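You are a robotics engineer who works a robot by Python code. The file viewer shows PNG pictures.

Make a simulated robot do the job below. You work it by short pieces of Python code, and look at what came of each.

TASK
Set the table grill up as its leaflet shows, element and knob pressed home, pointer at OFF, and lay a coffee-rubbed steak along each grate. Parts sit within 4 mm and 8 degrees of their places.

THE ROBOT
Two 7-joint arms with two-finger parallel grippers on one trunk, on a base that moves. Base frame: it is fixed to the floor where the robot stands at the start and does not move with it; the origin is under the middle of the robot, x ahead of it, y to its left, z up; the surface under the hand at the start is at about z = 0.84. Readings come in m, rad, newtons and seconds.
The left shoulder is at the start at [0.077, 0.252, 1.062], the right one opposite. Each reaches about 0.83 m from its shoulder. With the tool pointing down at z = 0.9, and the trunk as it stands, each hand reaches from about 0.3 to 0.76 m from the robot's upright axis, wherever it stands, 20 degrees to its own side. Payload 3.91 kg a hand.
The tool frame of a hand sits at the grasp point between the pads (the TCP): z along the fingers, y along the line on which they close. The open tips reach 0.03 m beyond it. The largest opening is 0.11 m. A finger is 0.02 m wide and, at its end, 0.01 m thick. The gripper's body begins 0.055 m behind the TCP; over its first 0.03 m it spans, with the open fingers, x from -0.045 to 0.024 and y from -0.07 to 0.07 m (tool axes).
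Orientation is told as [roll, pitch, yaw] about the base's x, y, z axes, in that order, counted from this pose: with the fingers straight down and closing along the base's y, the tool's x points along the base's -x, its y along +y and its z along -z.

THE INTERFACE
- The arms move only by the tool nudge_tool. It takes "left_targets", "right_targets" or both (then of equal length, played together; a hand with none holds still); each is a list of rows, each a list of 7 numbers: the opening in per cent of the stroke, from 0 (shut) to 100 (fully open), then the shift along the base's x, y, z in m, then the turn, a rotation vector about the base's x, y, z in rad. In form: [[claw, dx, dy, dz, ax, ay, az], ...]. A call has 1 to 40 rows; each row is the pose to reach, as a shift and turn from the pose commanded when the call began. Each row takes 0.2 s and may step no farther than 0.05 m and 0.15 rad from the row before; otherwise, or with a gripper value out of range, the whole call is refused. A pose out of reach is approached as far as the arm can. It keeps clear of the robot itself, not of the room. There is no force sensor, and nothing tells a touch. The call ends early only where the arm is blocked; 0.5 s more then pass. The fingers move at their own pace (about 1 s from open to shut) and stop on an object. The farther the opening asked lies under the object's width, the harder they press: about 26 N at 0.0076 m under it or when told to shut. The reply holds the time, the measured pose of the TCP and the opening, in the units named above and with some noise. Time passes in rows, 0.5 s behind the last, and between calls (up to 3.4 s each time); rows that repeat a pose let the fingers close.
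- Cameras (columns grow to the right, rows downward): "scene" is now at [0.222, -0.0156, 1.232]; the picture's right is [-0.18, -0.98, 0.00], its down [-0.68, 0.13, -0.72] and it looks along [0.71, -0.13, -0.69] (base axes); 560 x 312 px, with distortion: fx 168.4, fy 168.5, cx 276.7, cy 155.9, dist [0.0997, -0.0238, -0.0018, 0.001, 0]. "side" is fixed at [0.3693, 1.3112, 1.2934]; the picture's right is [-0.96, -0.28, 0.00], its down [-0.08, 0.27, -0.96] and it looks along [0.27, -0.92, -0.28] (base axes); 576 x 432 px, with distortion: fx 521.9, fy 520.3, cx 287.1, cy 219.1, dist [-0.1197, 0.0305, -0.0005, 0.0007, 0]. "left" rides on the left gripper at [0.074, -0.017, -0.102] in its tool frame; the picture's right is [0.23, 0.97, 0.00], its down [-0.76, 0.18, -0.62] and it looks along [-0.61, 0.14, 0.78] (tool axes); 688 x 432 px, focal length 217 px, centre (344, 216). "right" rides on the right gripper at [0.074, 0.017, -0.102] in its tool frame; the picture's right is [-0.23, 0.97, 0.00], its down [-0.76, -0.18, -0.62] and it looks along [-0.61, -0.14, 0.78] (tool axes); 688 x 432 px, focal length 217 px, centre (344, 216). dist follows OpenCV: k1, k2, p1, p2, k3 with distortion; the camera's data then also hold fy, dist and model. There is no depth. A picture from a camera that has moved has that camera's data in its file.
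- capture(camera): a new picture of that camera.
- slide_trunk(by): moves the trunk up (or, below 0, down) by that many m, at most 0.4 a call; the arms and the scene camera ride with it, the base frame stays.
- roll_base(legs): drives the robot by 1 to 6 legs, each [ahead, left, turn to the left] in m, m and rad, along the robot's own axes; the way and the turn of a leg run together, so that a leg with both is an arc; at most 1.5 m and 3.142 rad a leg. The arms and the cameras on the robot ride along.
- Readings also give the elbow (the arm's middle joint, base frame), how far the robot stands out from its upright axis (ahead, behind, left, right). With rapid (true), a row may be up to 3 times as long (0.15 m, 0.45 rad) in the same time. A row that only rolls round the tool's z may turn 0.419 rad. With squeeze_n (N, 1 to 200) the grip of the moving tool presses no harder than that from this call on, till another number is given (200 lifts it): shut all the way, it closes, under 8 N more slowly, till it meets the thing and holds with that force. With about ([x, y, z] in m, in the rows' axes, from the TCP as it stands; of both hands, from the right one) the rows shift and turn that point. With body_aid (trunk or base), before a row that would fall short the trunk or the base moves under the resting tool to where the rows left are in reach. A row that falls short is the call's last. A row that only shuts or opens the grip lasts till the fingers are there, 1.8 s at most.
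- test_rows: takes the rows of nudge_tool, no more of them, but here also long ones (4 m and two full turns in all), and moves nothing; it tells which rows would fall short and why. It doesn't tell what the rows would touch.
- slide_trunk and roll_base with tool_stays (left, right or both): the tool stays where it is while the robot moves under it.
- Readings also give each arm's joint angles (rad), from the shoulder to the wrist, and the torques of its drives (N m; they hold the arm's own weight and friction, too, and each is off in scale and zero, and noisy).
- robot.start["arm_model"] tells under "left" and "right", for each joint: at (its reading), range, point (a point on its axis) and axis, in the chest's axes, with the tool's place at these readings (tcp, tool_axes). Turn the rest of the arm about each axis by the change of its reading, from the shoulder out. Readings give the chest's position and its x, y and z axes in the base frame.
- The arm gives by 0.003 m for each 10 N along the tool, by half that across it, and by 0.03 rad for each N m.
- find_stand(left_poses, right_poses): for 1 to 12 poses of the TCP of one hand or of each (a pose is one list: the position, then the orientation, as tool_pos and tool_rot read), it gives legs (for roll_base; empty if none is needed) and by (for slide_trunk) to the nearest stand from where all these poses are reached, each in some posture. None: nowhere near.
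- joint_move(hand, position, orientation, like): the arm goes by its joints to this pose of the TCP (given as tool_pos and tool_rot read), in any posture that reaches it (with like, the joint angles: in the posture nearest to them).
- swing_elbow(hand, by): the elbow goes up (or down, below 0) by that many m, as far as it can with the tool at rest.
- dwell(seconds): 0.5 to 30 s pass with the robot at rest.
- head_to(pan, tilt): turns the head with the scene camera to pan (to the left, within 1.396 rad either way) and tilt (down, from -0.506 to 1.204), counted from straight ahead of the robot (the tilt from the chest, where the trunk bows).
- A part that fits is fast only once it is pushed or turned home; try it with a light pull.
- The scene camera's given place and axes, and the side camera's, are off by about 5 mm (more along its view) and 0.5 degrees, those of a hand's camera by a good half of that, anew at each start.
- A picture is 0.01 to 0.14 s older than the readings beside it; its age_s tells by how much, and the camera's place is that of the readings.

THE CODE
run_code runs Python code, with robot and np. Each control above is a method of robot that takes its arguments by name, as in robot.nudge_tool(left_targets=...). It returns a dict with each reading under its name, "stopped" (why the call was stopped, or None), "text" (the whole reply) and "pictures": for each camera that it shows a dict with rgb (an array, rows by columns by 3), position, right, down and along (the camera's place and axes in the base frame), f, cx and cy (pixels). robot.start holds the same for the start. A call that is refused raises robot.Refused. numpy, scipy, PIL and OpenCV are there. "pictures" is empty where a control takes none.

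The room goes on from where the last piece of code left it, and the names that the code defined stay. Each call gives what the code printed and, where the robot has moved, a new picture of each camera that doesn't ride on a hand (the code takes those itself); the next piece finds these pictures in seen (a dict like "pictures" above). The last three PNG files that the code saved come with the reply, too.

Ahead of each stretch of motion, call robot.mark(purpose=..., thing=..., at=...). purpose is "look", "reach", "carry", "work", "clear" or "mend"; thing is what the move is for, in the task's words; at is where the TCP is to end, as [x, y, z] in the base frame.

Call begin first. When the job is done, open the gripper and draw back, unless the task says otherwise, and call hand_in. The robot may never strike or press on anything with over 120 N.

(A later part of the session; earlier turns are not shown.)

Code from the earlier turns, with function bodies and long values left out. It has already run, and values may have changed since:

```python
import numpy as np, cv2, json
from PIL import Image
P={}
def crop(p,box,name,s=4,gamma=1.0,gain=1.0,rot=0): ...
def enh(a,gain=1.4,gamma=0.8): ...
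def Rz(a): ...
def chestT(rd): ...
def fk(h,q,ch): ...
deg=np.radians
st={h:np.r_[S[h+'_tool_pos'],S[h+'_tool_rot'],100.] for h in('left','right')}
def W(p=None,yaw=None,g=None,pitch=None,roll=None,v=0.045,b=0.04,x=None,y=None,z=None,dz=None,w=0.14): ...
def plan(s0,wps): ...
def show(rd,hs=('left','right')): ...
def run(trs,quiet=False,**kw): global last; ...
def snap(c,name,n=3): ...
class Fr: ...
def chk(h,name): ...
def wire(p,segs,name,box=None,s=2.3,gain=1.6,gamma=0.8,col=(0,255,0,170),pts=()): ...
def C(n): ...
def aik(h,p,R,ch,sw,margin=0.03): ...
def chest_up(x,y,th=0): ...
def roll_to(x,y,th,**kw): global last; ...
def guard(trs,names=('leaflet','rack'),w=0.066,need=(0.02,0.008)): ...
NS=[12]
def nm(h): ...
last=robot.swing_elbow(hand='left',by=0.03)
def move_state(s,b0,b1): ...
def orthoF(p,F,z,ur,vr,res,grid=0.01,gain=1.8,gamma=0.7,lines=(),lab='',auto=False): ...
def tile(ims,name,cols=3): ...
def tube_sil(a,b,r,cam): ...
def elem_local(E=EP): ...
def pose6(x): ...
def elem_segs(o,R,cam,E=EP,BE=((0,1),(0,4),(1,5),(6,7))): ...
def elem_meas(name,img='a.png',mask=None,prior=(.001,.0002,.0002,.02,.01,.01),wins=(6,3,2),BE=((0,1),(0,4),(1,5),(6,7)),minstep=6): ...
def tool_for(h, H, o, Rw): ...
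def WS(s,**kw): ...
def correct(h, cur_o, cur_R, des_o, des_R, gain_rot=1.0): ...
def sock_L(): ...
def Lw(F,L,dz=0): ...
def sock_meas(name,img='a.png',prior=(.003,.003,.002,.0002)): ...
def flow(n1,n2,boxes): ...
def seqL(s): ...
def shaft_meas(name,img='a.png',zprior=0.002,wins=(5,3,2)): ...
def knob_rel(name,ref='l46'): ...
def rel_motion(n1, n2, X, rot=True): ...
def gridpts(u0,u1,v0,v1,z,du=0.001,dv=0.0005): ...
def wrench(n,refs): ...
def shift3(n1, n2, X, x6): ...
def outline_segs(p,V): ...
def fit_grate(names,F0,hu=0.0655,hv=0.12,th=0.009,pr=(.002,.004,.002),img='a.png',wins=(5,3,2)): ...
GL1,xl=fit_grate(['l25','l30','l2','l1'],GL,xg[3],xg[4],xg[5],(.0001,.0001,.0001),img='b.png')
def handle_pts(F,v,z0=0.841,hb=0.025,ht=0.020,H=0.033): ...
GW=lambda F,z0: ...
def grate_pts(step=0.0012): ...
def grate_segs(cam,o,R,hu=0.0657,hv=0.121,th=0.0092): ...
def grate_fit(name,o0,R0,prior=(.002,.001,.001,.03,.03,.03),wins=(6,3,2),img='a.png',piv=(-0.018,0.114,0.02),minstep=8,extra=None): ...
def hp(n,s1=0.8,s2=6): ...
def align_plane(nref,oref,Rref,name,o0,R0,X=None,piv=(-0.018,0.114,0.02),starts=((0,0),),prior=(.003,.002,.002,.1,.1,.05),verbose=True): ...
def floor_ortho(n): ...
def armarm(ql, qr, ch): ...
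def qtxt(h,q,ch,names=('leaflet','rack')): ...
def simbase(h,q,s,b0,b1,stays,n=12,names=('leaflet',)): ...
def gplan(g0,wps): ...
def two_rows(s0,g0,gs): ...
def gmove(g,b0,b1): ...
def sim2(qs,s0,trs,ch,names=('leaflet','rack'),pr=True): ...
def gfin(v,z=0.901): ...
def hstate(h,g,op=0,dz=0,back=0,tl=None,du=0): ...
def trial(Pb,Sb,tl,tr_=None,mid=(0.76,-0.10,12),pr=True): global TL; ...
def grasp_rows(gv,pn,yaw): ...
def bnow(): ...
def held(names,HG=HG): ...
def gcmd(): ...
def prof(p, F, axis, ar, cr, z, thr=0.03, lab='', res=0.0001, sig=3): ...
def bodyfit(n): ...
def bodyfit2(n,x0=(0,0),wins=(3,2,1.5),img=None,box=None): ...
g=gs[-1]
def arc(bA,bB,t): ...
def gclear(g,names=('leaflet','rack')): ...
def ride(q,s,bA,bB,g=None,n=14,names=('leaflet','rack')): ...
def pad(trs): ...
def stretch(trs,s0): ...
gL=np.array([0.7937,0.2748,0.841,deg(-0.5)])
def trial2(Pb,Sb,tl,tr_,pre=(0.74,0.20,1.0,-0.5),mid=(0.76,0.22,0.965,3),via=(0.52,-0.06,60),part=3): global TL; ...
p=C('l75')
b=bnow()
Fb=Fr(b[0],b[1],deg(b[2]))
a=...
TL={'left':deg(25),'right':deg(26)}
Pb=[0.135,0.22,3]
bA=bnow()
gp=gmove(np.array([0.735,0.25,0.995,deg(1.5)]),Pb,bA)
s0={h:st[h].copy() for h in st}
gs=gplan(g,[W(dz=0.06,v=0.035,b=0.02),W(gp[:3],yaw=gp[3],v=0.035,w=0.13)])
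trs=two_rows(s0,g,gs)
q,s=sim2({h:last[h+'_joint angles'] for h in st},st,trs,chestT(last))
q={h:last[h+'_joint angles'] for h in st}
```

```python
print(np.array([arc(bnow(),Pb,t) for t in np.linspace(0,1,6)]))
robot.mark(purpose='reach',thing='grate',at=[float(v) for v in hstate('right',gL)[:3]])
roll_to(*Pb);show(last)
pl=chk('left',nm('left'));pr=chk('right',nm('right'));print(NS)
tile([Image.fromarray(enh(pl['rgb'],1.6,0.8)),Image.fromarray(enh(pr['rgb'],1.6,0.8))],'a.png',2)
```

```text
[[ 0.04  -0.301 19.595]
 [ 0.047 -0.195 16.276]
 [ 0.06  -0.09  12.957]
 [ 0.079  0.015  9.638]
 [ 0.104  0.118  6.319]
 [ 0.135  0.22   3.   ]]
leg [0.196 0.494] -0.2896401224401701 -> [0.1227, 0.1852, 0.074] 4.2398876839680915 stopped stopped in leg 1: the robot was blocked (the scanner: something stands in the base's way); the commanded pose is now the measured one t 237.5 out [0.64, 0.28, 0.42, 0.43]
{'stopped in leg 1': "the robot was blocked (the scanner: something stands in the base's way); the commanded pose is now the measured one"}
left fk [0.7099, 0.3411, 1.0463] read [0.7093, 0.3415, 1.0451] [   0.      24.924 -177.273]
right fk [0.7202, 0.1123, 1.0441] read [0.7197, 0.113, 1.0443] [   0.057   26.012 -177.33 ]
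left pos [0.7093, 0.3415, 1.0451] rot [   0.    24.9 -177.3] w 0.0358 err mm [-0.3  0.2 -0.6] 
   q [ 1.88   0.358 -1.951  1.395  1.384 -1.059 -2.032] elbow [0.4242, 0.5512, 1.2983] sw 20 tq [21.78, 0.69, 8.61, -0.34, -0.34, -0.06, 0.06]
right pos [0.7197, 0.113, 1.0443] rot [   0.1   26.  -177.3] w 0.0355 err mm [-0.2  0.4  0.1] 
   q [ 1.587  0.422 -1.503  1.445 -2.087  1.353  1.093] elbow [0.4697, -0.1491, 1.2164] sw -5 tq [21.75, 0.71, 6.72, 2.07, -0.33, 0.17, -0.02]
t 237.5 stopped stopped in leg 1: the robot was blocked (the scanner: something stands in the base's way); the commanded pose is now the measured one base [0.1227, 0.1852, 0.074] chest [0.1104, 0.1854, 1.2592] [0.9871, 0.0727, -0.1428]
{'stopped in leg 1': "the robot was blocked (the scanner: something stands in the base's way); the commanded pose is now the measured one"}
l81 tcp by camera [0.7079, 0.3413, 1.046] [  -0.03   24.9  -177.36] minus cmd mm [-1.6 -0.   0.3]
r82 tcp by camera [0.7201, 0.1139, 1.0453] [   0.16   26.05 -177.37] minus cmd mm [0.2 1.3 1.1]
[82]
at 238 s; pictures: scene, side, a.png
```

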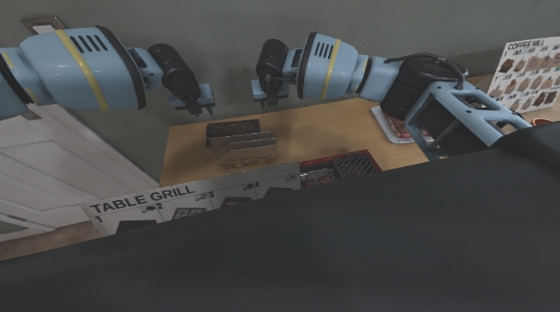

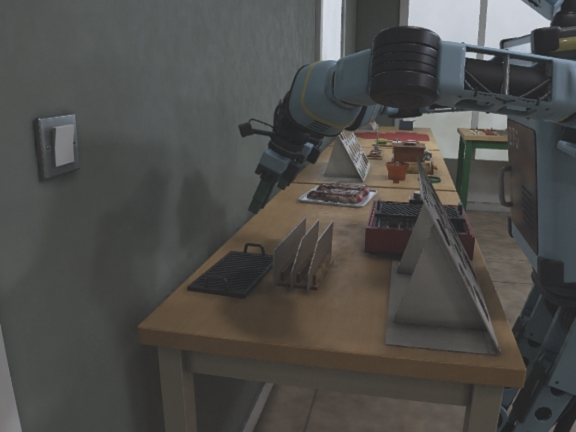

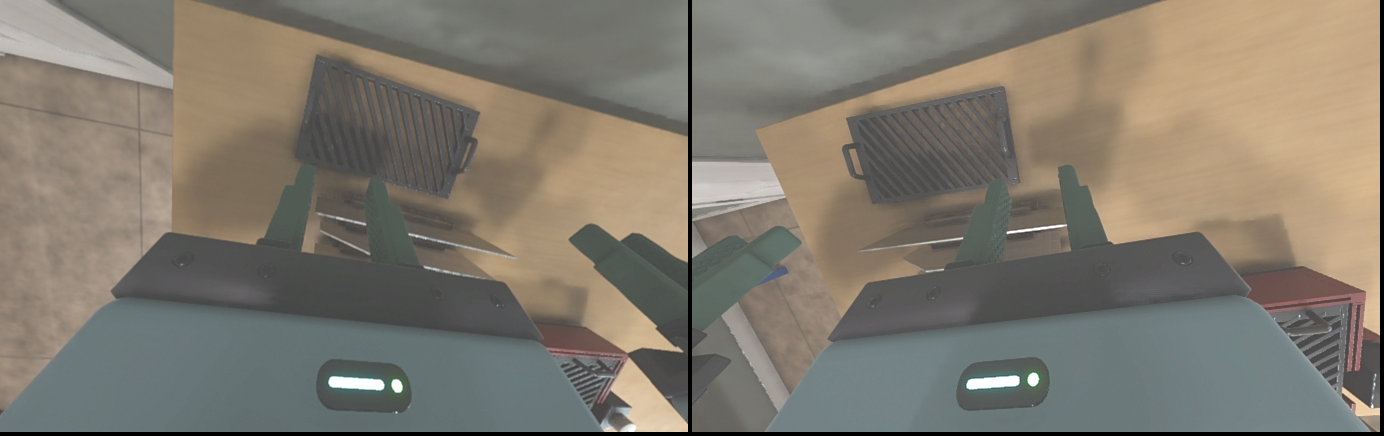

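```python
for n in('l81','r82'): F,x=fit_grate([n],GL1,hu=0.0653,hv=0.1202,th=0.0092,pr=(.001,.002,.001),wins=(5,3,2),img='tmp.jpg')
def trial3(Sb,tl,tr_,mid,via):
    global TL
    TL={'left':deg(tl),'right':deg(tr_)};print('tilt',tl,tr_);Pb=bnow();ch1=chestT(last);ch2=chest_up(*Sb)
    q={h:last[h+'_joint angles'] for h in st};s={h:st[h].copy() for h in st}
    tr=stretch({h:plan(s[h],[WS(hstate(h,gL,32,back=0.05)),WS(hstate(h,gL,32))]) for h in s},s);q,s=sim2(q,s,tr,ch1)
    gs=gplan(gL,[W(dz=0.11,v=0.028,b=0.02),W(x=mid[0],y=mid[1],z=mid[2],yaw=deg(mid[3]),v=0.03)]);q,s=sim2(q,s,two_rows(s,gL,gs),ch1,pr=False);g=gs[-1]
    s=ride(q,s,Pb,Sb,g);g=gmove(g,Pb,Sb);f=gfin(0.067);print('    grate after base move',g)
    gs=gplan(g,[W(x=via[0],y=via[1],yaw=deg(via[2]),v=0.028,w=0.1,b=0.06),W(f[:3]+[0,-0.004,0.06],yaw=f[3],v=0.028,w=0.1,b=0.02),W(f[:3],v=0.02)]);q,s=sim2(q,s,two_rows(s,g,gs),ch2,('leaflet',))
    print('    grate clear',(np.min([gclear(x) for x in gs],0)*1000).round(0))
for tl in((28,28),(32,29)): trial3([0.04,-0.20,18],*tl,(0.755,0.21,0.968,8),(0.54,-0.10,58))
```

```text
edges [100] res [0.07]
  centre 0.7943 0.2738 yaw -0.58 size [131.4 243.1   9.4]
[[0.0, -0.0, 0.0]]
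  edges [113] res [0.1]
  centre 0.7953 0.2746 yaw -0.66 size [131.7 242.    9.4]
[[0.0, -0.0, 0.0]]
tilt 28 28
    l min j7 0.52 clear 17 leaflet/elbow @5 err 0.0 || end l q [ 1.51  0.17 -1.94  0.72  1.43 -0.73 -2.48] sw 18 j7 0.52 clear 17 leaflet/elbow
    r min j2 0.42 clear 24 rack/hand @4 err 0.0 || end r q [ 1.37  0.02 -1.57  0.68 -2.19  0.98  0.94] sw -6 j2 0.42 clear 24 rack/hand
    arms 88 hand/hand @0/6
    ride: l 46 leaflet/fore at 1.00 | r 73 rack/finger at 0.29 | grate [159.  31.]
    grate after base move [ 0.648 -0.026  0.968  0.38 ]
    l min j6 0.30 clear 39 leaflet/hand @2 err 0.0 || end l q [ 1.72  0.1  -2.03  2.01  1.43 -1.64  0.12] sw 16 j6 0.37 clear 83 leaflet/fore
    r min j2 0.71 clear 123 leaflet/cam @15 err 0.0 || end r q [ 1.4   0.31 -1.53  1.39 -1.72  0.99 -0.28] sw -8 j2 0.71 clear 124 leaflet/cam
    arms 88 hand/hand @12/17
    grate clear [43. 31.]
tilt 32 29
    l min j3 0.55 clear 20 leaflet/elbow @5 err 0.0 || end l q [ 1.53  0.21 -1.99  0.82  1.31 -0.66 -2.33] sw 21 j3 0.57 clear 20 leaflet/elbow
    r min j2 0.44 clear 22 rack/hand @4 err 0.0 || end r q [ 1.37  0.03 -1.57  0.7  -2.21  0.97  0.97] sw -6 j2 0.44 clear 22 rack/hand
    arms 88 hand/hand @0/6
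    ride: l 37 leaflet/fore at 1.00 | r 73 rack/finger at 0.29 | grate [159.  31.]
    grate after base move [ 0.648 -0.026  0.968  0.38 ]
    l min j6 0.19 clear 35 leaflet/fore @0 err 0.0 || end l q [ 1.67  0.08 -2.    1.98  1.42 -1.75  0.13] sw 13 j6 0.26 clear 81 leaflet/fore
    r min j2 0.72 clear 125 leaflet/cam @15 err 0.0 || end r q [ 1.4   0.32 -1.54  1.39 -1.71  0.97 -0.28] sw -8 j2 0.72 clear 126 leaflet/cam
    arms 88 hand/hand @12/17
    grate clear [43. 31.]
at 238 s; pictures: none, as the robot has not moved
```

```python
def q_swing(h,sw,q=None,s=None,ch=None):
    q=np.array(last[h+'_joint angles']) if q is None else q;ch=ch or chestT(last);p,R,_,_=fk(h,q,ch);qs=aik(h,p,R,ch,deg(sw),0.0);return min(qs,key=lambda x:np.abs(x-q).sum())
def trial3(Sb,tl,tr_,mid,via,sw):
    global TL
    TL={'left':deg(tl),'right':deg(tr_)};print('tilt',tl,tr_,'sw',sw);Pb=bnow();ch1=chestT(last);ch2=chest_up(*Sb)
    q={h:last[h+'_joint angles'] for h in st};s={h:st[h].copy() for h in st};q['left']=q_swing('left',sw);print('    elbow',fk('left',q['left'],ch1)[2][3],'from',fk('left',last['left_joint angles'],ch1)[2][3])
    tr=stretch({h:plan(s[h],[WS(hstate(h,gL,32,back=0.05)),WS(hstate(h,gL,32))]) for h in s},s);q,s=sim2(q,s,tr,ch1);print('    elbow',fk('left',q['left'],ch1)[2][3])
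    gs=gplan(gL,[W(dz=0.11,v=0.028,b=0.02),W(x=mid[0],y=mid[1],z=mid[2],yaw=deg(mid[3]),v=0.03)]);q,s=sim2(q,s,two_rows(s,gL,gs),ch1,pr=False);g=gs[-1]
    s=ride(q,s,Pb,Sb,g);g=gmove(g,Pb,Sb);f=gfin(0.067)
    gs=gplan(g,[W(x=via[0],y=via[1],yaw=deg(via[2]),v=0.028,w=0.1,b=0.06),W(f[:3]+[0,-0.004,0.06],yaw=f[3],v=0.028,w=0.1,b=0.02),W(f[:3],v=0.02)]);q,s=sim2(q,s,two_rows(s,g,gs),ch2,('leaflet',))
for sw in(30,36): trial3([0.04,-0.20,18],30,28,(0.755,0.21,0.968,8),(0.54,-0.10,58),sw)
```

```text
tilt 30 28 sw 30
    elbow [0.422 0.538 1.327] from [0.423 0.552 1.299]
    l min j3 0.39 clear 28 rack/hand @4 err 0.0 || end l q [ 1.57  0.17 -2.12  0.78  1.5  -0.64 -2.39] sw 29 j3 0.44 clear 28 rack/hand
    r min j2 0.42 clear 24 rack/hand @4 err 0.0 || end r q [ 1.37  0.02 -1.57  0.68 -2.19  0.98  0.94] sw -6 j2 0.42 clear 24 rack/hand
    arms 88 hand/hand @0/6
    elbow [0.435 0.493 1.193]
    ride: l 49 leaflet/fore at 1.00 | r 73 rack/finger at 0.29 | grate [159.  31.]
    l min j2 0.37 clear 38 leaflet/hand @1 err 0.0 || end l q [ 1.89 -0.03 -2.19  1.99  1.57 -1.45  0.14] sw 31 j2 0.37 clear 94 leaflet/finger
    r min j2 0.71 clear 123 leaflet/cam @15 err 0.0 || end r q [ 1.4   0.31 -1.53  1.39 -1.72  0.99 -0.28] sw -8 j2 0.71 clear 124 leaflet/cam
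    arms 88 hand/hand @12/17
tilt 30 28 sw 36
    elbow [0.422 0.528 1.343] from [0.423 0.552 1.299]
    l min j3 0.29 clear 28 rack/hand @4 err 0.0 || end l q [ 1.6   0.15 -2.21  0.78  1.59 -0.6  -2.39] sw 34 j3 0.36 clear 28 rack/hand
    r min j2 0.42 clear 24 rack/hand @4 err 0.0 || end r q [ 1.37  0.02 -1.57  0.68 -2.19  0.98  0.94] sw -6 j2 0.42 clear 24 rack/hand
    arms 88 hand/hand @0/6
    elbow [0.437 0.489 1.2  ]
    ride: l 49 rack/finger at 0.57 | r 73 rack/finger at 0.29 | grate [159.  31.]
    l min j3 0.27 clear 38 leaflet/hand @1 err 0.0 || end l q [ 2.01 -0.12 -2.28  1.99  1.66 -1.3   0.13] sw 41 j3 0.28 clear 94 leaflet/finger
    r min j2 0.71 clear 123 leaflet/cam @15 err 0.0 || end r q [ 1.4   0.31 -1.53  1.39 -1.72  0.99 -0.28] sw -8 j2 0.71 clear 124 leaflet/cam
    arms 88 hand/hand @12/17
at 238 s; pictures: none, as the robot has not moved
```

```python
TL={'left':deg(29),'right':deg(28)};gL=np.array([0.7948,0.2742,0.841,deg(-0.6)])
robot.mark(purpose='reach',thing='grate',at=[float(v) for v in hstate('right',gL)[:3]])
last=robot.swing_elbow(hand='left',by=0.033);show(last,('left',))
trs=stretch({h:plan(st[h],[WS(hstate(h,gL,32,back=0.045),v=0.04)]) for h in st},st);guard(trs,w=0.035)
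run(trs)
pl=chk('left',nm('left'));pr=chk('right',nm('right'));print(NS);gv={}
for h,n in(('left','l83'),('right','r84')):
    F,x=fit_grate([n],GL1,hu=0.0655,hv=0.1205,th=0.0092,pr=(.001,.002,.001),wins=(6,3,2),img='tmp.jpg');gv[h]=np.array([F.x,F.y,0.841,F.a])
    wire(C(n),[handle_pts(F,0.1142),handle_pts(F,-0.1142)]+list(grate_segs(C(n)['position'],np.array([F.x,F.y,0.841]),Rz(F.a))),n[0]+'.png',(0,0,688,300),2.0,col=(0,255,0,110))
```

```text
left pos [0.7093, 0.3419, 1.0449] rot [  -0.1   24.9 -177.3] w 0.0358 err mm [-0.3  0.6 -0.8] 
   q [ 1.981  0.309 -2.124  1.395  1.506 -0.942 -2.014] elbow [0.4218, 0.5391, 1.325] sw 30 tq [22.16, 1.06, 8.12, -1.23, -0.24, -0.11, 0.01]
t 238.4 stopped None base [0.1227, 0.1853, 0.074] chest [0.1103, 0.1855, 1.2593] [0.9871, 0.0727, -0.1423]
  plan left 5 rows, end sw 30 j3 0.40 err 0  | leaflet 72 elbow at [0.77 0.39 0.93] | rack 31 hand at [0.77 0.39 0.93]
  plan right 5 rows, end sw -5 j2 0.55 err 0  | leaflet 94 fore2 at [0.76 0.16 0.93] | rack 26 hand at [0.76 0.16 0.93]
left pos [0.7662, 0.3886, 0.9296] rot [ -0.3  29.  179.3] w 0.0358 err mm [ 0.7 -0.1  0.5] 
   q [ 1.695  0.265 -2.142  1.031  1.428 -0.698 -2.241] elbow [0.4325, 0.5263, 1.2351] sw 29 tq [23.28, 1.17, 6.06, -1.06, -0.35, 0.07, 0.09]
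right pos [0.7632, 0.161, 0.9308] rot [  0.1  27.8 179.5] w 0.0355 err mm [-0.8  0.7  1.2] 
   q [ 1.428  0.143 -1.564  0.967 -2.217  1.117  1.065] elbow [0.4692, -0.0599, 1.1618] sw -6 tq [22.55, 1.12, 4.38, 2.79, -0.42, -0.04, 0.02]
t 239.9 stopped None base [0.1227, 0.1852, 0.074] chest [0.1103, 0.1853, 1.2593] [0.9871, 0.0727, -0.1427]
{"left joints allow a turn about the tool's z of": [0.698, -5.411], "right joints allow a turn about the tool's z of": [2.269, -4.189]}
l83 tcp by camera [0.7647, 0.3892, 0.9306] [ -0.22  29.03 179.21] minus cmd mm [-0.8  0.5  1.5]
r84 tcp by camera [0.765, 0.1614, 0.9322] [  0.08  27.78 179.48] minus cmd mm [1.  1.1 2.5]
[84]
  edges [121] res [0.07]
  centre 0.7949 0.2736 yaw -0.57 size [132.5 244.5   9.6]
[[0.0, -0.0, 0.0]]
  edges [139] res [0.07]
  centre 0.7963 0.2750 yaw -0.66 size [131.8 243.3   9.5]
[[0.0, 0.0, 0.0]]
at 240 s; pictures: scene, side, l.png, r.png
```

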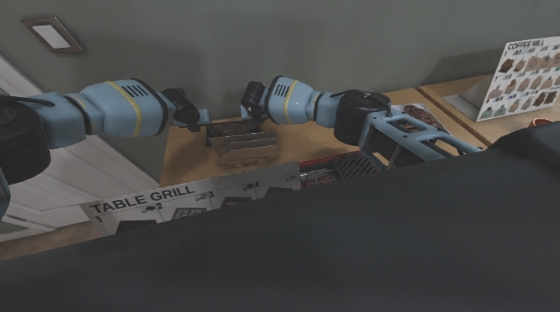

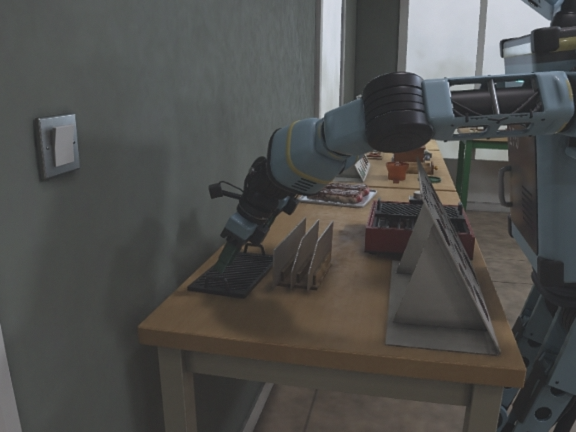

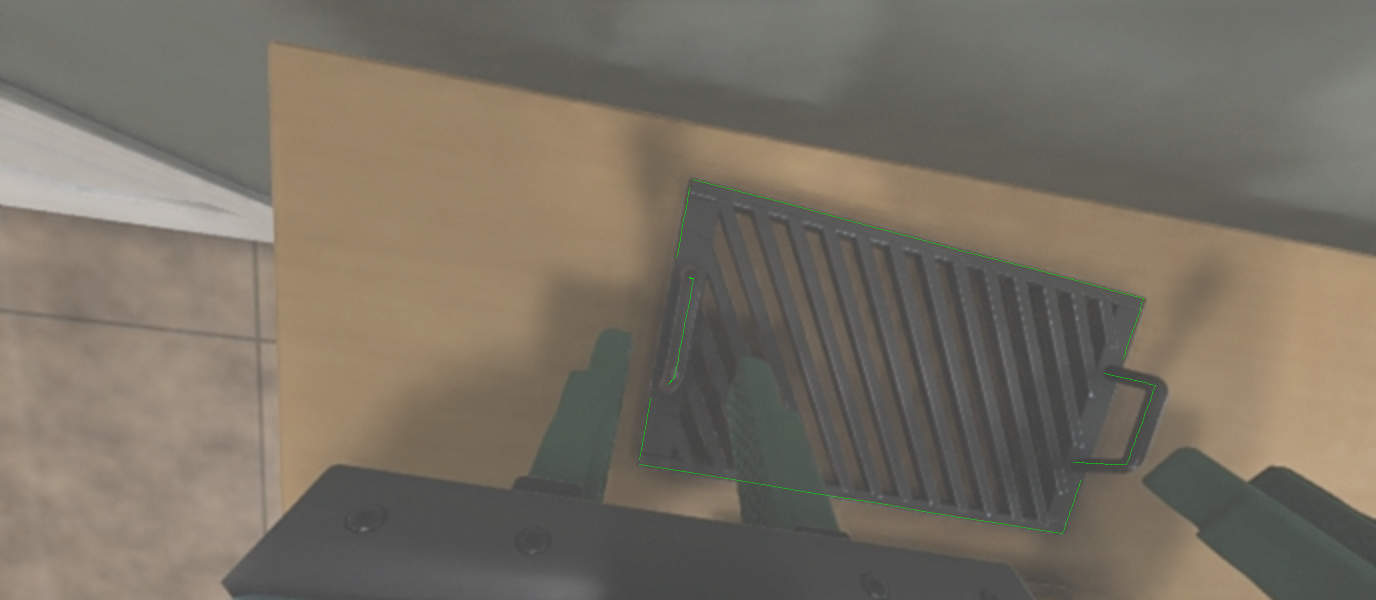

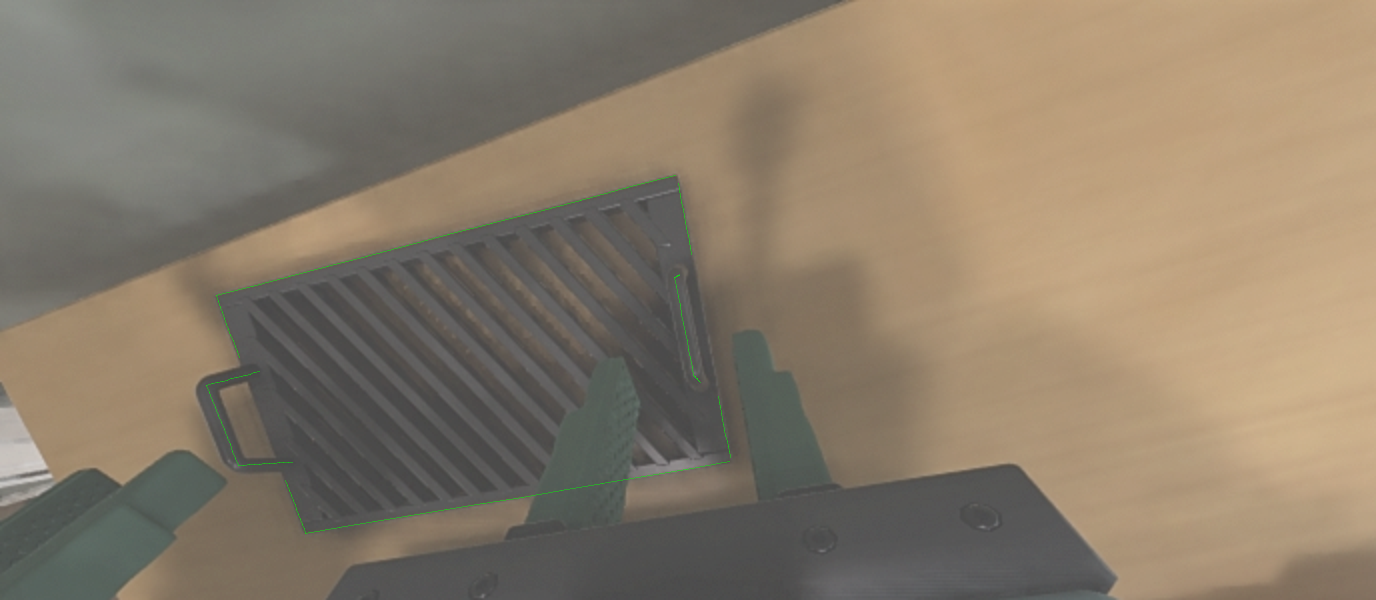

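```python
pn={'left':'l83','right':'r84'}
for h,Lg in(('left',244.5),('right',243.3)):
    c=C(pn[h])['position'];k=241.3/Lg;top=np.r_[gv[h][:2],0.8502];gv[h][:3]=c+(top-c)*k-[0,0,0.0092];print(h,gv[h].round(4).tolist())
trs=grasp_rows(gv,pn,deg(-0.62));guard(trs,w=0.035,need=(0.02,0.015))
run(trs)
pl=chk('left',nm('left'));pr=chk('right',nm('right'));print(NS)
tile([Image.fromarray(enh(pl['rgb'],1.7,0.8)),Image.fromarray(enh(pr['rgb'],1.7,0.8))],'a.png',2)
```

```text
left [0.7947, 0.2753, 0.8437, -0.0099]
right [0.7962, 0.2739, 0.8427, -0.0116]
left [0.7879, 0.3891, 0.891, 0.0039, 0.5055, -3.1492, 32.0]
right [0.7854, 0.1587, 0.889, -0.0013, 0.4925, -3.1538, 32.0]
span 0.23037799439402898
  plan left 5 rows, end sw 26 j3 0.43 err 0  | leaflet 27 elbow at [0.79 0.39 0.89] | rack 30 hand at [0.77 0.39 0.92]
  plan right 5 rows, end sw -7 j2 0.43 err 0  | leaflet 51 elbow at [0.79 0.16 0.89] | rack 24 hand at [0.79 0.16 0.89]
left pos [0.7867, 0.3875, 0.8911] rot [  0.6  28.9 179.6] w 0.0081 err mm [-1.2 -1.6  0.1] 
   q [ 1.55   0.164 -2.065  0.737  1.52  -0.67  -2.459] elbow [0.435, 0.4902, 1.1883] sw 25 tq [23.83, 1.93, 4.53, -2.81, -0.43, -0.13, 0.04]
right pos [0.7846, 0.1596, 0.8907] rot [  0.1  28.1 179.5] w 0.0077 err mm [-0.8  0.9  1.7] 
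   q [ 1.37   0.023 -1.559  0.672 -2.196  0.976  0.93 ] elbow [0.4609, -0.0161, 1.145] sw -7 tq [22.73, 1.39, 3.14, 1.91, -0.41, 0.42, -0.05]
t 241.8 stopped None base [0.1227, 0.1852, 0.074] chest [0.1105, 0.1854, 1.2592] [0.987, 0.0727, -0.1432]
{"left joints allow a turn about the tool's z of": [0.524, -5.411], "right joints allow a turn about the tool's z of": [2.269, -4.014]}
l85 tcp by camera [0.7858, 0.3873, 0.8919] [  0.49  28.94 179.59] minus cmd mm [-2.1 -1.7  0.9]
r86 tcp by camera [0.7854, 0.1602, 0.8909] [ -0.03  28.09 179.47] minus cmd mm [-0.   1.5  1.9]
[86]
at 242 s; pictures: scene, side, a.png
```

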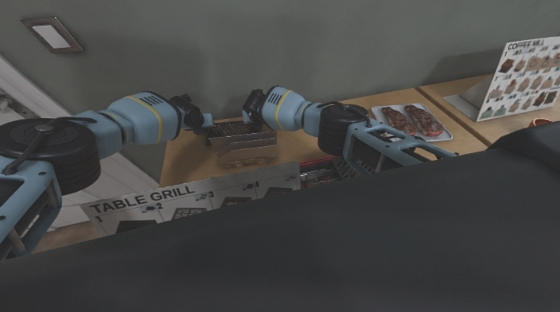

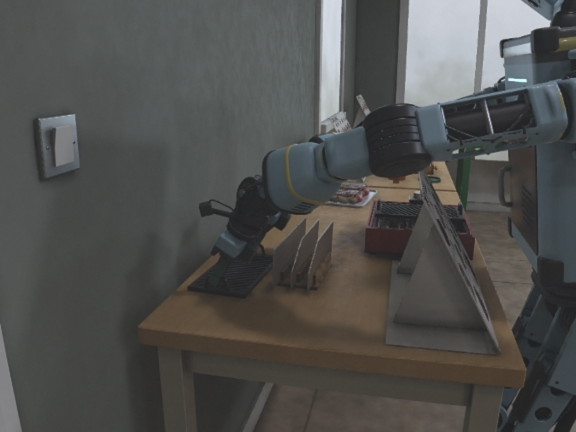

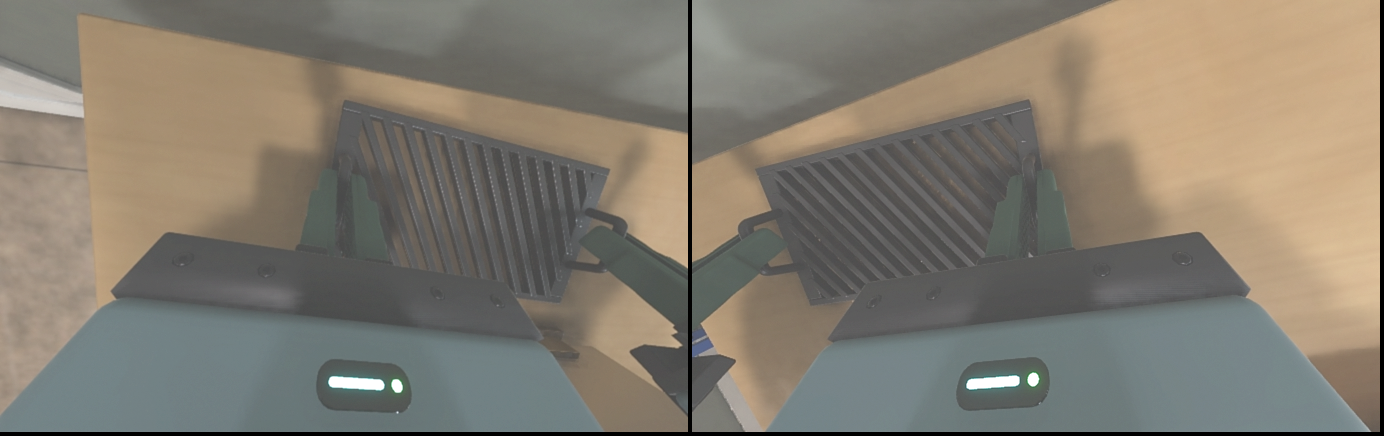

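```python
g=np.array([0.7952,0.274,0.8425,deg(-0.6)]);s0={h:st[h].copy() for h in st};s0['left'][1]-=0.0014;s0['right'][1]+=0.0012
gs=gplan(g,[W(dz=0.112,v=0.028,b=0.02),W(x=0.755,y=0.22,z=0.97,yaw=deg(8),v=0.028,w=0.1)]);trs=two_rows(s0,g,gs);guard(trs,w=0.02,need=(0.02,0.015));print((np.array([gclear(x) for x in gs])*1000).round(0).T)
robot.mark(purpose='carry',thing='grate',at=[float(v) for v in trs['right'][-1][:3]])
run(trs);g=gs[-1]
pl=chk('left',nm('left'));pr=chk('right',nm('right'));print(NS)
tile([Image.fromarray(enh(pl['rgb'],1.7,0.8)),Image.fromarray(enh(pr['rgb'],1.7,0.8))],'a.png',2)
Sb=[0.04,-0.20,18];q={h:last[h+'_joint angles'] for h in st};s=ride(q,st,bnow(),Sb,g);gn=gmove(g,bnow(),Sb);f=gfin(0.067);print(gn)
gs=gplan(gn,[W(x=0.54,y=-0.10,yaw=deg(58),v=0.028,w=0.1,b=0.06),W(f[:3]+[0,-0.004,0.06],yaw=f[3],v=0.028,w=0.1,b=0.02),W(f[:3],v=0.02)]);sim2(q,s,two_rows(s,gn,gs),chest_up(*Sb),('leaflet',));
```

```text
plan left 8 rows, end sw 30 j3 0.43 err 0  | leaflet 36 elbow at [0.79 0.39 0.9 ] | rack 36 hand at [0.79 0.39 0.9 ]
  plan right 8 rows, end sw -5 j2 0.45 err 0  | leaflet 60 elbow at [0.79 0.16 0.9 ] | rack 31 hand at [0.79 0.16 0.9 ]
[[284. 286. 291. 297. 302. 294. 283. 277.]
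 [ 47.  47.  47.  47.  46.  34.  30.  33.]]
left pos [0.7319, 0.3315, 1.0185] rot [  -0.1   29.  -172. ] w 0.0074 err mm [1.1 0.2 0. ] 
   q [ 1.908  0.229 -2.149  1.293  1.393 -0.915 -1.859] elbow [0.4312, 0.513, 1.3054] sw 31 tq [25.45, 1.56, 9.32, -2.79, -0.5, 0.07, 0.03]
right pos [0.7628, 0.1072, 1.0161] rot [  -0.2   28.2 -172.1] w 0.0077 err mm [ 0.4  1.5 -0.4] 
   q [ 1.532  0.382 -1.496  1.253 -2.103  1.196  0.883] elbow [0.4664, -0.1384, 1.2012] sw -6 tq [25.76, 0.28, 8.16, 2.35, -0.5, -0.24, 0.1]
t 243.8 stopped None base [0.1227, 0.1853, 0.074] chest [0.1095, 0.1854, 1.2595] [0.9876, 0.0729, -0.1389]
{"left joints allow a turn about the tool's z of": [1.047, -5.061], "right joints allow a turn about the tool's z of": [2.618, -4.014]}
l87 tcp by camera [0.7288, 0.332, 1.0179] [  -0.17   29.02 -172.01] minus cmd mm [-2.   0.7 -0.6]
r88 tcp by camera [0.7636, 0.1064, 1.0163] [  -0.01   28.16 -171.99] minus cmd mm [ 1.2  0.7 -0.3]
[88]
    ride: l 47 rack/finger at 0.64 | r 67 rack/finger at 0.36 | grate [155.  33.]
[ 0.646 -0.016  0.97   0.38 ]
    l min j3 0.39 clear 34 leaflet/hand @2 err 0.0 || end l q [ 1.88 -0.01 -2.18  2.    1.55 -1.45  0.14] sw 30 j3 0.39 clear 94 leaflet/finger
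    r min j2 0.71 clear 124 leaflet/cam @15 err 0.0 || end r q [ 1.39  0.31 -1.52  1.38 -1.73  0.99 -0.28] sw -9 j2 0.71 clear 125 leaflet/cam
    arms 88 hand/hand @12/17
at 244 s; pictures: scene, side, a.png
```

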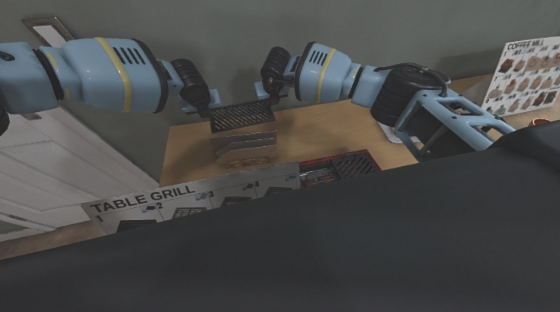

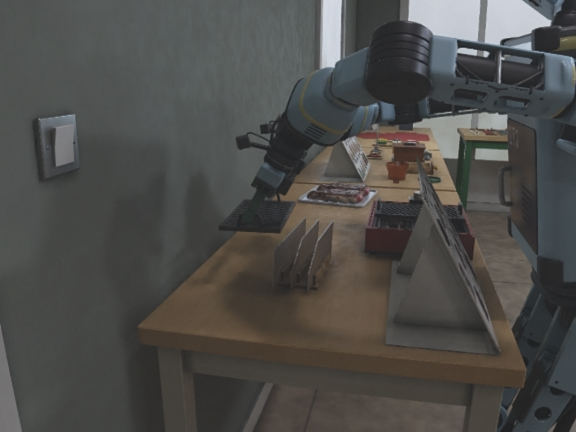

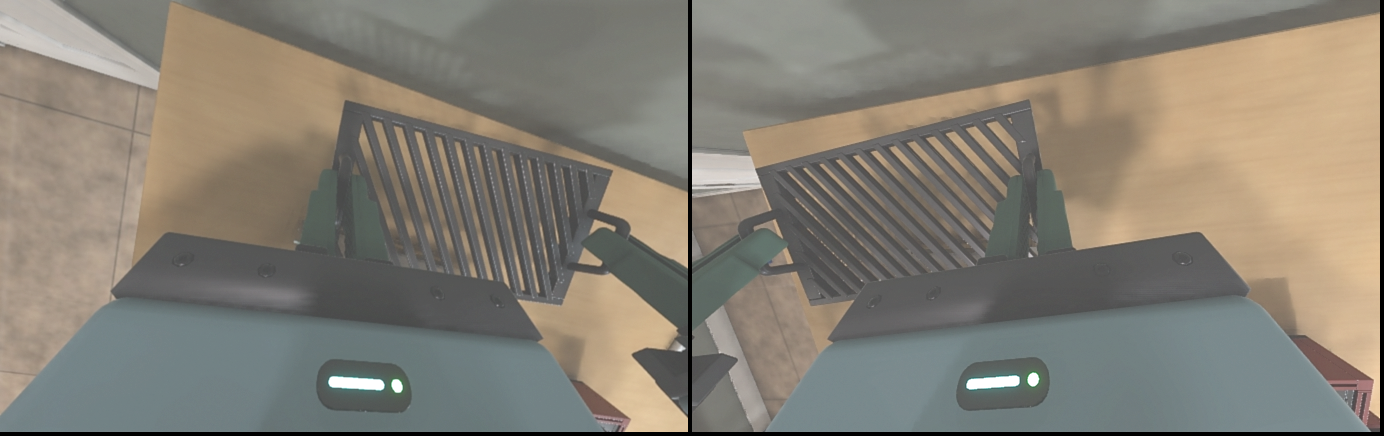

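```python
Sb=[0.04,-0.21,17.5]
robot.mark(purpose='carry',thing='grate',at=[float(v) for v in move_state(st['right'],bnow(),Sb)[:3]])
roll_to(*Sb);show(last)
pl=chk('left',nm('left'));pr=chk('right',nm('right'));print(NS)
tile([Image.fromarray(enh(pl['rgb'],1.7,0.8)),Image.fromarray(enh(pr['rgb'],1.7,0.8))],'a.png',2)
g,sp=gcmd();print(g.round(4).tolist(),np.degrees(g[3]),sp);f=gfin(0.0672)
gs=gplan(g,[W(x=0.54,y=-0.10,yaw=deg(58),v=0.028,w=0.1,b=0.06),W([f[0],f[1]-0.004,0.965],yaw=f[3],v=0.028,w=0.1,b=0.015),W([f[0],f[1],0.924],v=0.016)]);trs=two_rows(st,g,gs);sim2({h:last[h+'_joint angles'] for h in st},st,trs,chestT(last),('leaflet',));print((np.array([gclear(x) for x in gs])*1000).round(0).T);print(gs.round(3))
```

```text
leg [-0.156 -0.373] 0.23143261909900764 -> [0.0373, -0.2054, 0.301] 17.24602963343778 stopped None t 247.5 out [0.668, 0.28, 0.383, 0.418]
left fk [0.599, 0.0727, 1.0165] read [0.6, 0.0714, 1.0178] [   0.      28.877 -158.881]
right fk [0.681, -0.1399, 1.015] read [0.6817, -0.1404, 1.016] [   0.057   28.132 -159.11 ]
left pos [0.6, 0.0714, 1.0178] rot [   0.    28.9 -158.9] w 0.0076 err mm [ 0.5 -0.6  0.7] 
   q [ 1.906  0.229 -2.147  1.293  1.393 -0.911 -1.862] elbow [0.2684, 0.1811, 1.3032] sw 31 tq [24.93, 1.22, 9.02, -2.64, -0.61, 0.15, 0.15]
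right pos [0.6817, -0.1404, 1.016] rot [   0.1   28.1 -159.1] w 0.0077 err mm [ 0.3 -0.3  0.5] 
   q [ 1.532  0.38  -1.497  1.251 -2.103  1.197  0.885] elbow [0.4499, -0.4424, 1.2039] sw -6 tq [25.52, 0.3, 7.46, 3.24, -0.48, -0.43, 0.04]
t 247.5 stopped None base [0.0373, -0.2054, 0.301] chest [0.0274, -0.2116, 1.2586] [0.945, 0.2962, -0.1388]
l89 tcp by camera [0.598, 0.0717, 1.0186] [  -0.01   28.86 -158.9 ] minus cmd mm [-1.5 -0.3  1.4]
r90 tcp by camera [0.6832, -0.1407, 1.0164] [  -0.01   28.11 -159.02] minus cmd mm [ 1.8 -0.5  0.9]
[90]
[0.6484, -0.031, 0.9675, 0.3674] 21.05013935979609 0.22746860788167822
    l min j3 0.39 clear 41 leaflet/hand @1 err 0.0 || end l q [ 1.94  0.04 -2.14  2.06  1.59 -1.47  0.13] sw 30 j3 0.42 clear 95 leaflet/finger
    r min j2 0.68 clear 123 leaflet/cam @15 err 0.0 || end r q [ 1.43  0.28 -1.51  1.38 -1.71  1.03 -0.26] sw -9 j2 0.68 clear 123 leaflet/cam
    arms 87 hand/hand @0/16
[[151. 138. 133. 134. 132. 122. 104.  84.  66.  54.  50.  52.  48.  45.  44.  43.]
 [ 31.  34.  42.  67.  93. 116. 133. 142. 142. 131. 115. 104. 106. 105. 103. 103.]]
[[ 0.639 -0.037  0.967  0.422]
 [ 0.623 -0.047  0.967  0.521]
 [ 0.606 -0.058  0.967  0.62 ]
 [ 0.589 -0.069  0.967  0.72 ]
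 [ 0.572 -0.077  0.967  0.819]
 [ 0.554 -0.083  0.967  0.918]
 [ 0.535 -0.085  0.967  1.017]
 [ 0.516 -0.083  0.967  1.116]
 [ 0.495 -0.076  0.967  1.216]
 [ 0.473 -0.065  0.966  1.315]
 [ 0.451 -0.054  0.966  1.414]
 [ 0.429 -0.043  0.965  1.513]
 [ 0.407 -0.031  0.963  1.61 ]
 [ 0.402 -0.027  0.947  1.634]
 [ 0.402 -0.025  0.931  1.634]
 [ 0.402 -0.025  0.924  1.634]]
at 248 s; pictures: scene, side, a.png
```

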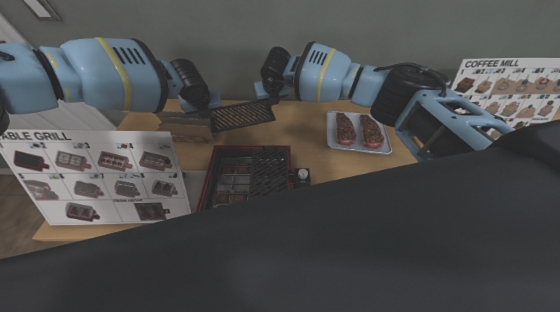

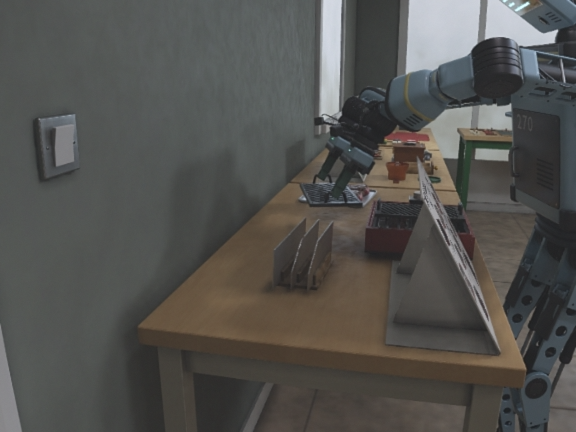

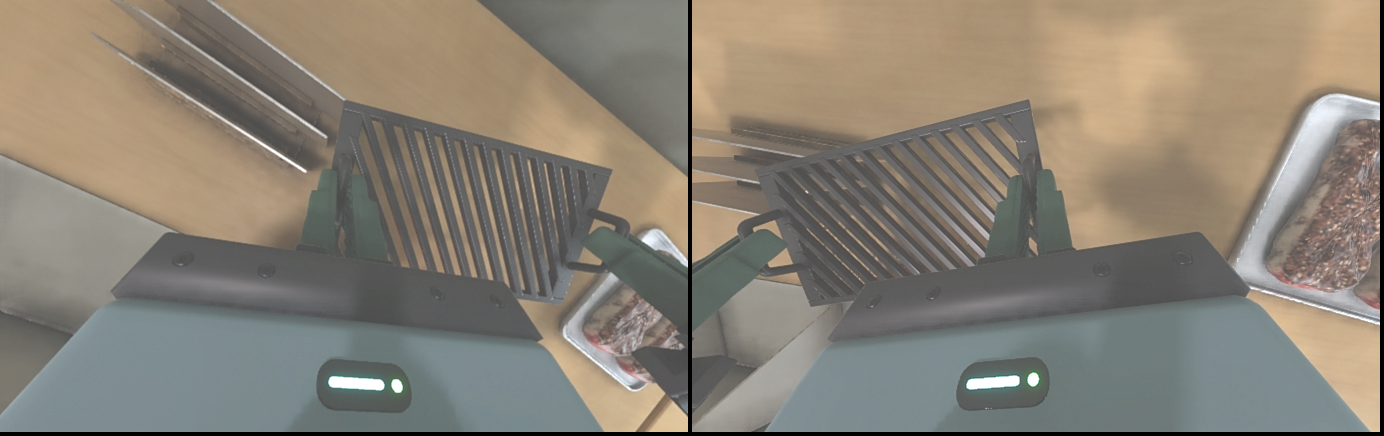

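```python
guard(trs,names=('leaflet','rim'),w=0.02,need=(0.02,0.02))
robot.mark(purpose='carry',thing='grate',at=[float(v) for v in trs['right'][-1][:3]-[0,0,0.022]])
run(trs);g=gs[-1]
pl=chk('left',nm('left'));pr=chk('right',nm('right'));print(NS)
Image.fromarray(enh(pl['rgb'],1.9,0.8)).crop((280,0,688,320)).resize((1387,1088),Image.BICUBIC).save('a.png');Image.fromarray(enh(pr['rgb'],1.7,0.8)).crop((20,0,428,320)).resize((1387,1088),Image.BICUBIC).save('b.png')
```

```text
plan left 16 rows, end sw 30 j3 0.39 err 0  | leaflet 41 hand at [0.56 0.05 1.02] | rim 86 hand at [ 0.29 -0.04  0.97]
  plan right 16 rows, end sw -9 j2 0.68 err 0  | leaflet 123 cam at [ 0.52 -0.03  0.97] | rim 85 hand at [ 0.52 -0.03  0.97]
left pos [0.2883, -0.0406, 0.9737] rot [  0.   29.  -86.3] w 0.0076 err mm [-0.7 -0.   0.1] 
   q [ 1.927  0.042 -2.142  2.056  1.587 -1.478  0.131] elbow [0.288, 0.1206, 1.3129] sw 30 tq [16.6, 2.13, 7.11, 1.75, 0.11, -0.88, 0.03]
right pos [0.5167, -0.0259, 0.9733] rot [  0.5  28.4 -86.3] w 0.0077 err mm [0.7 0.2 1.3] 
   q [ 1.414  0.283 -1.489  1.388 -1.728  1.037 -0.267] elbow [0.4402, -0.414, 1.1637] sw -10 tq [23.47, -0.34, 8.1, 4.37, 0.33, -0.51, 0.02]
t 251.3 stopped None base [0.0373, -0.2054, 0.301] chest [0.0272, -0.2118, 1.2588] [0.9452, 0.2962, -0.1375]
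{"left joints allow a turn about the tool's z of": [3.142, -2.793], "right joints allow a turn about the tool's z of": [3.316, -2.618]}
l91 tcp by camera [0.2886, -0.0396, 0.9748] [ -0.08  29.03 -86.46] minus cmd mm [-0.5  1.   1.2]
r92 tcp by camera [0.5174, -0.0268, 0.9734] [  0.36  28.21 -86.3 ] minus cmd mm [ 1.4 -0.7  1.4]
[92]
at 251 s; pictures: scene, side, a.png, b.png
```

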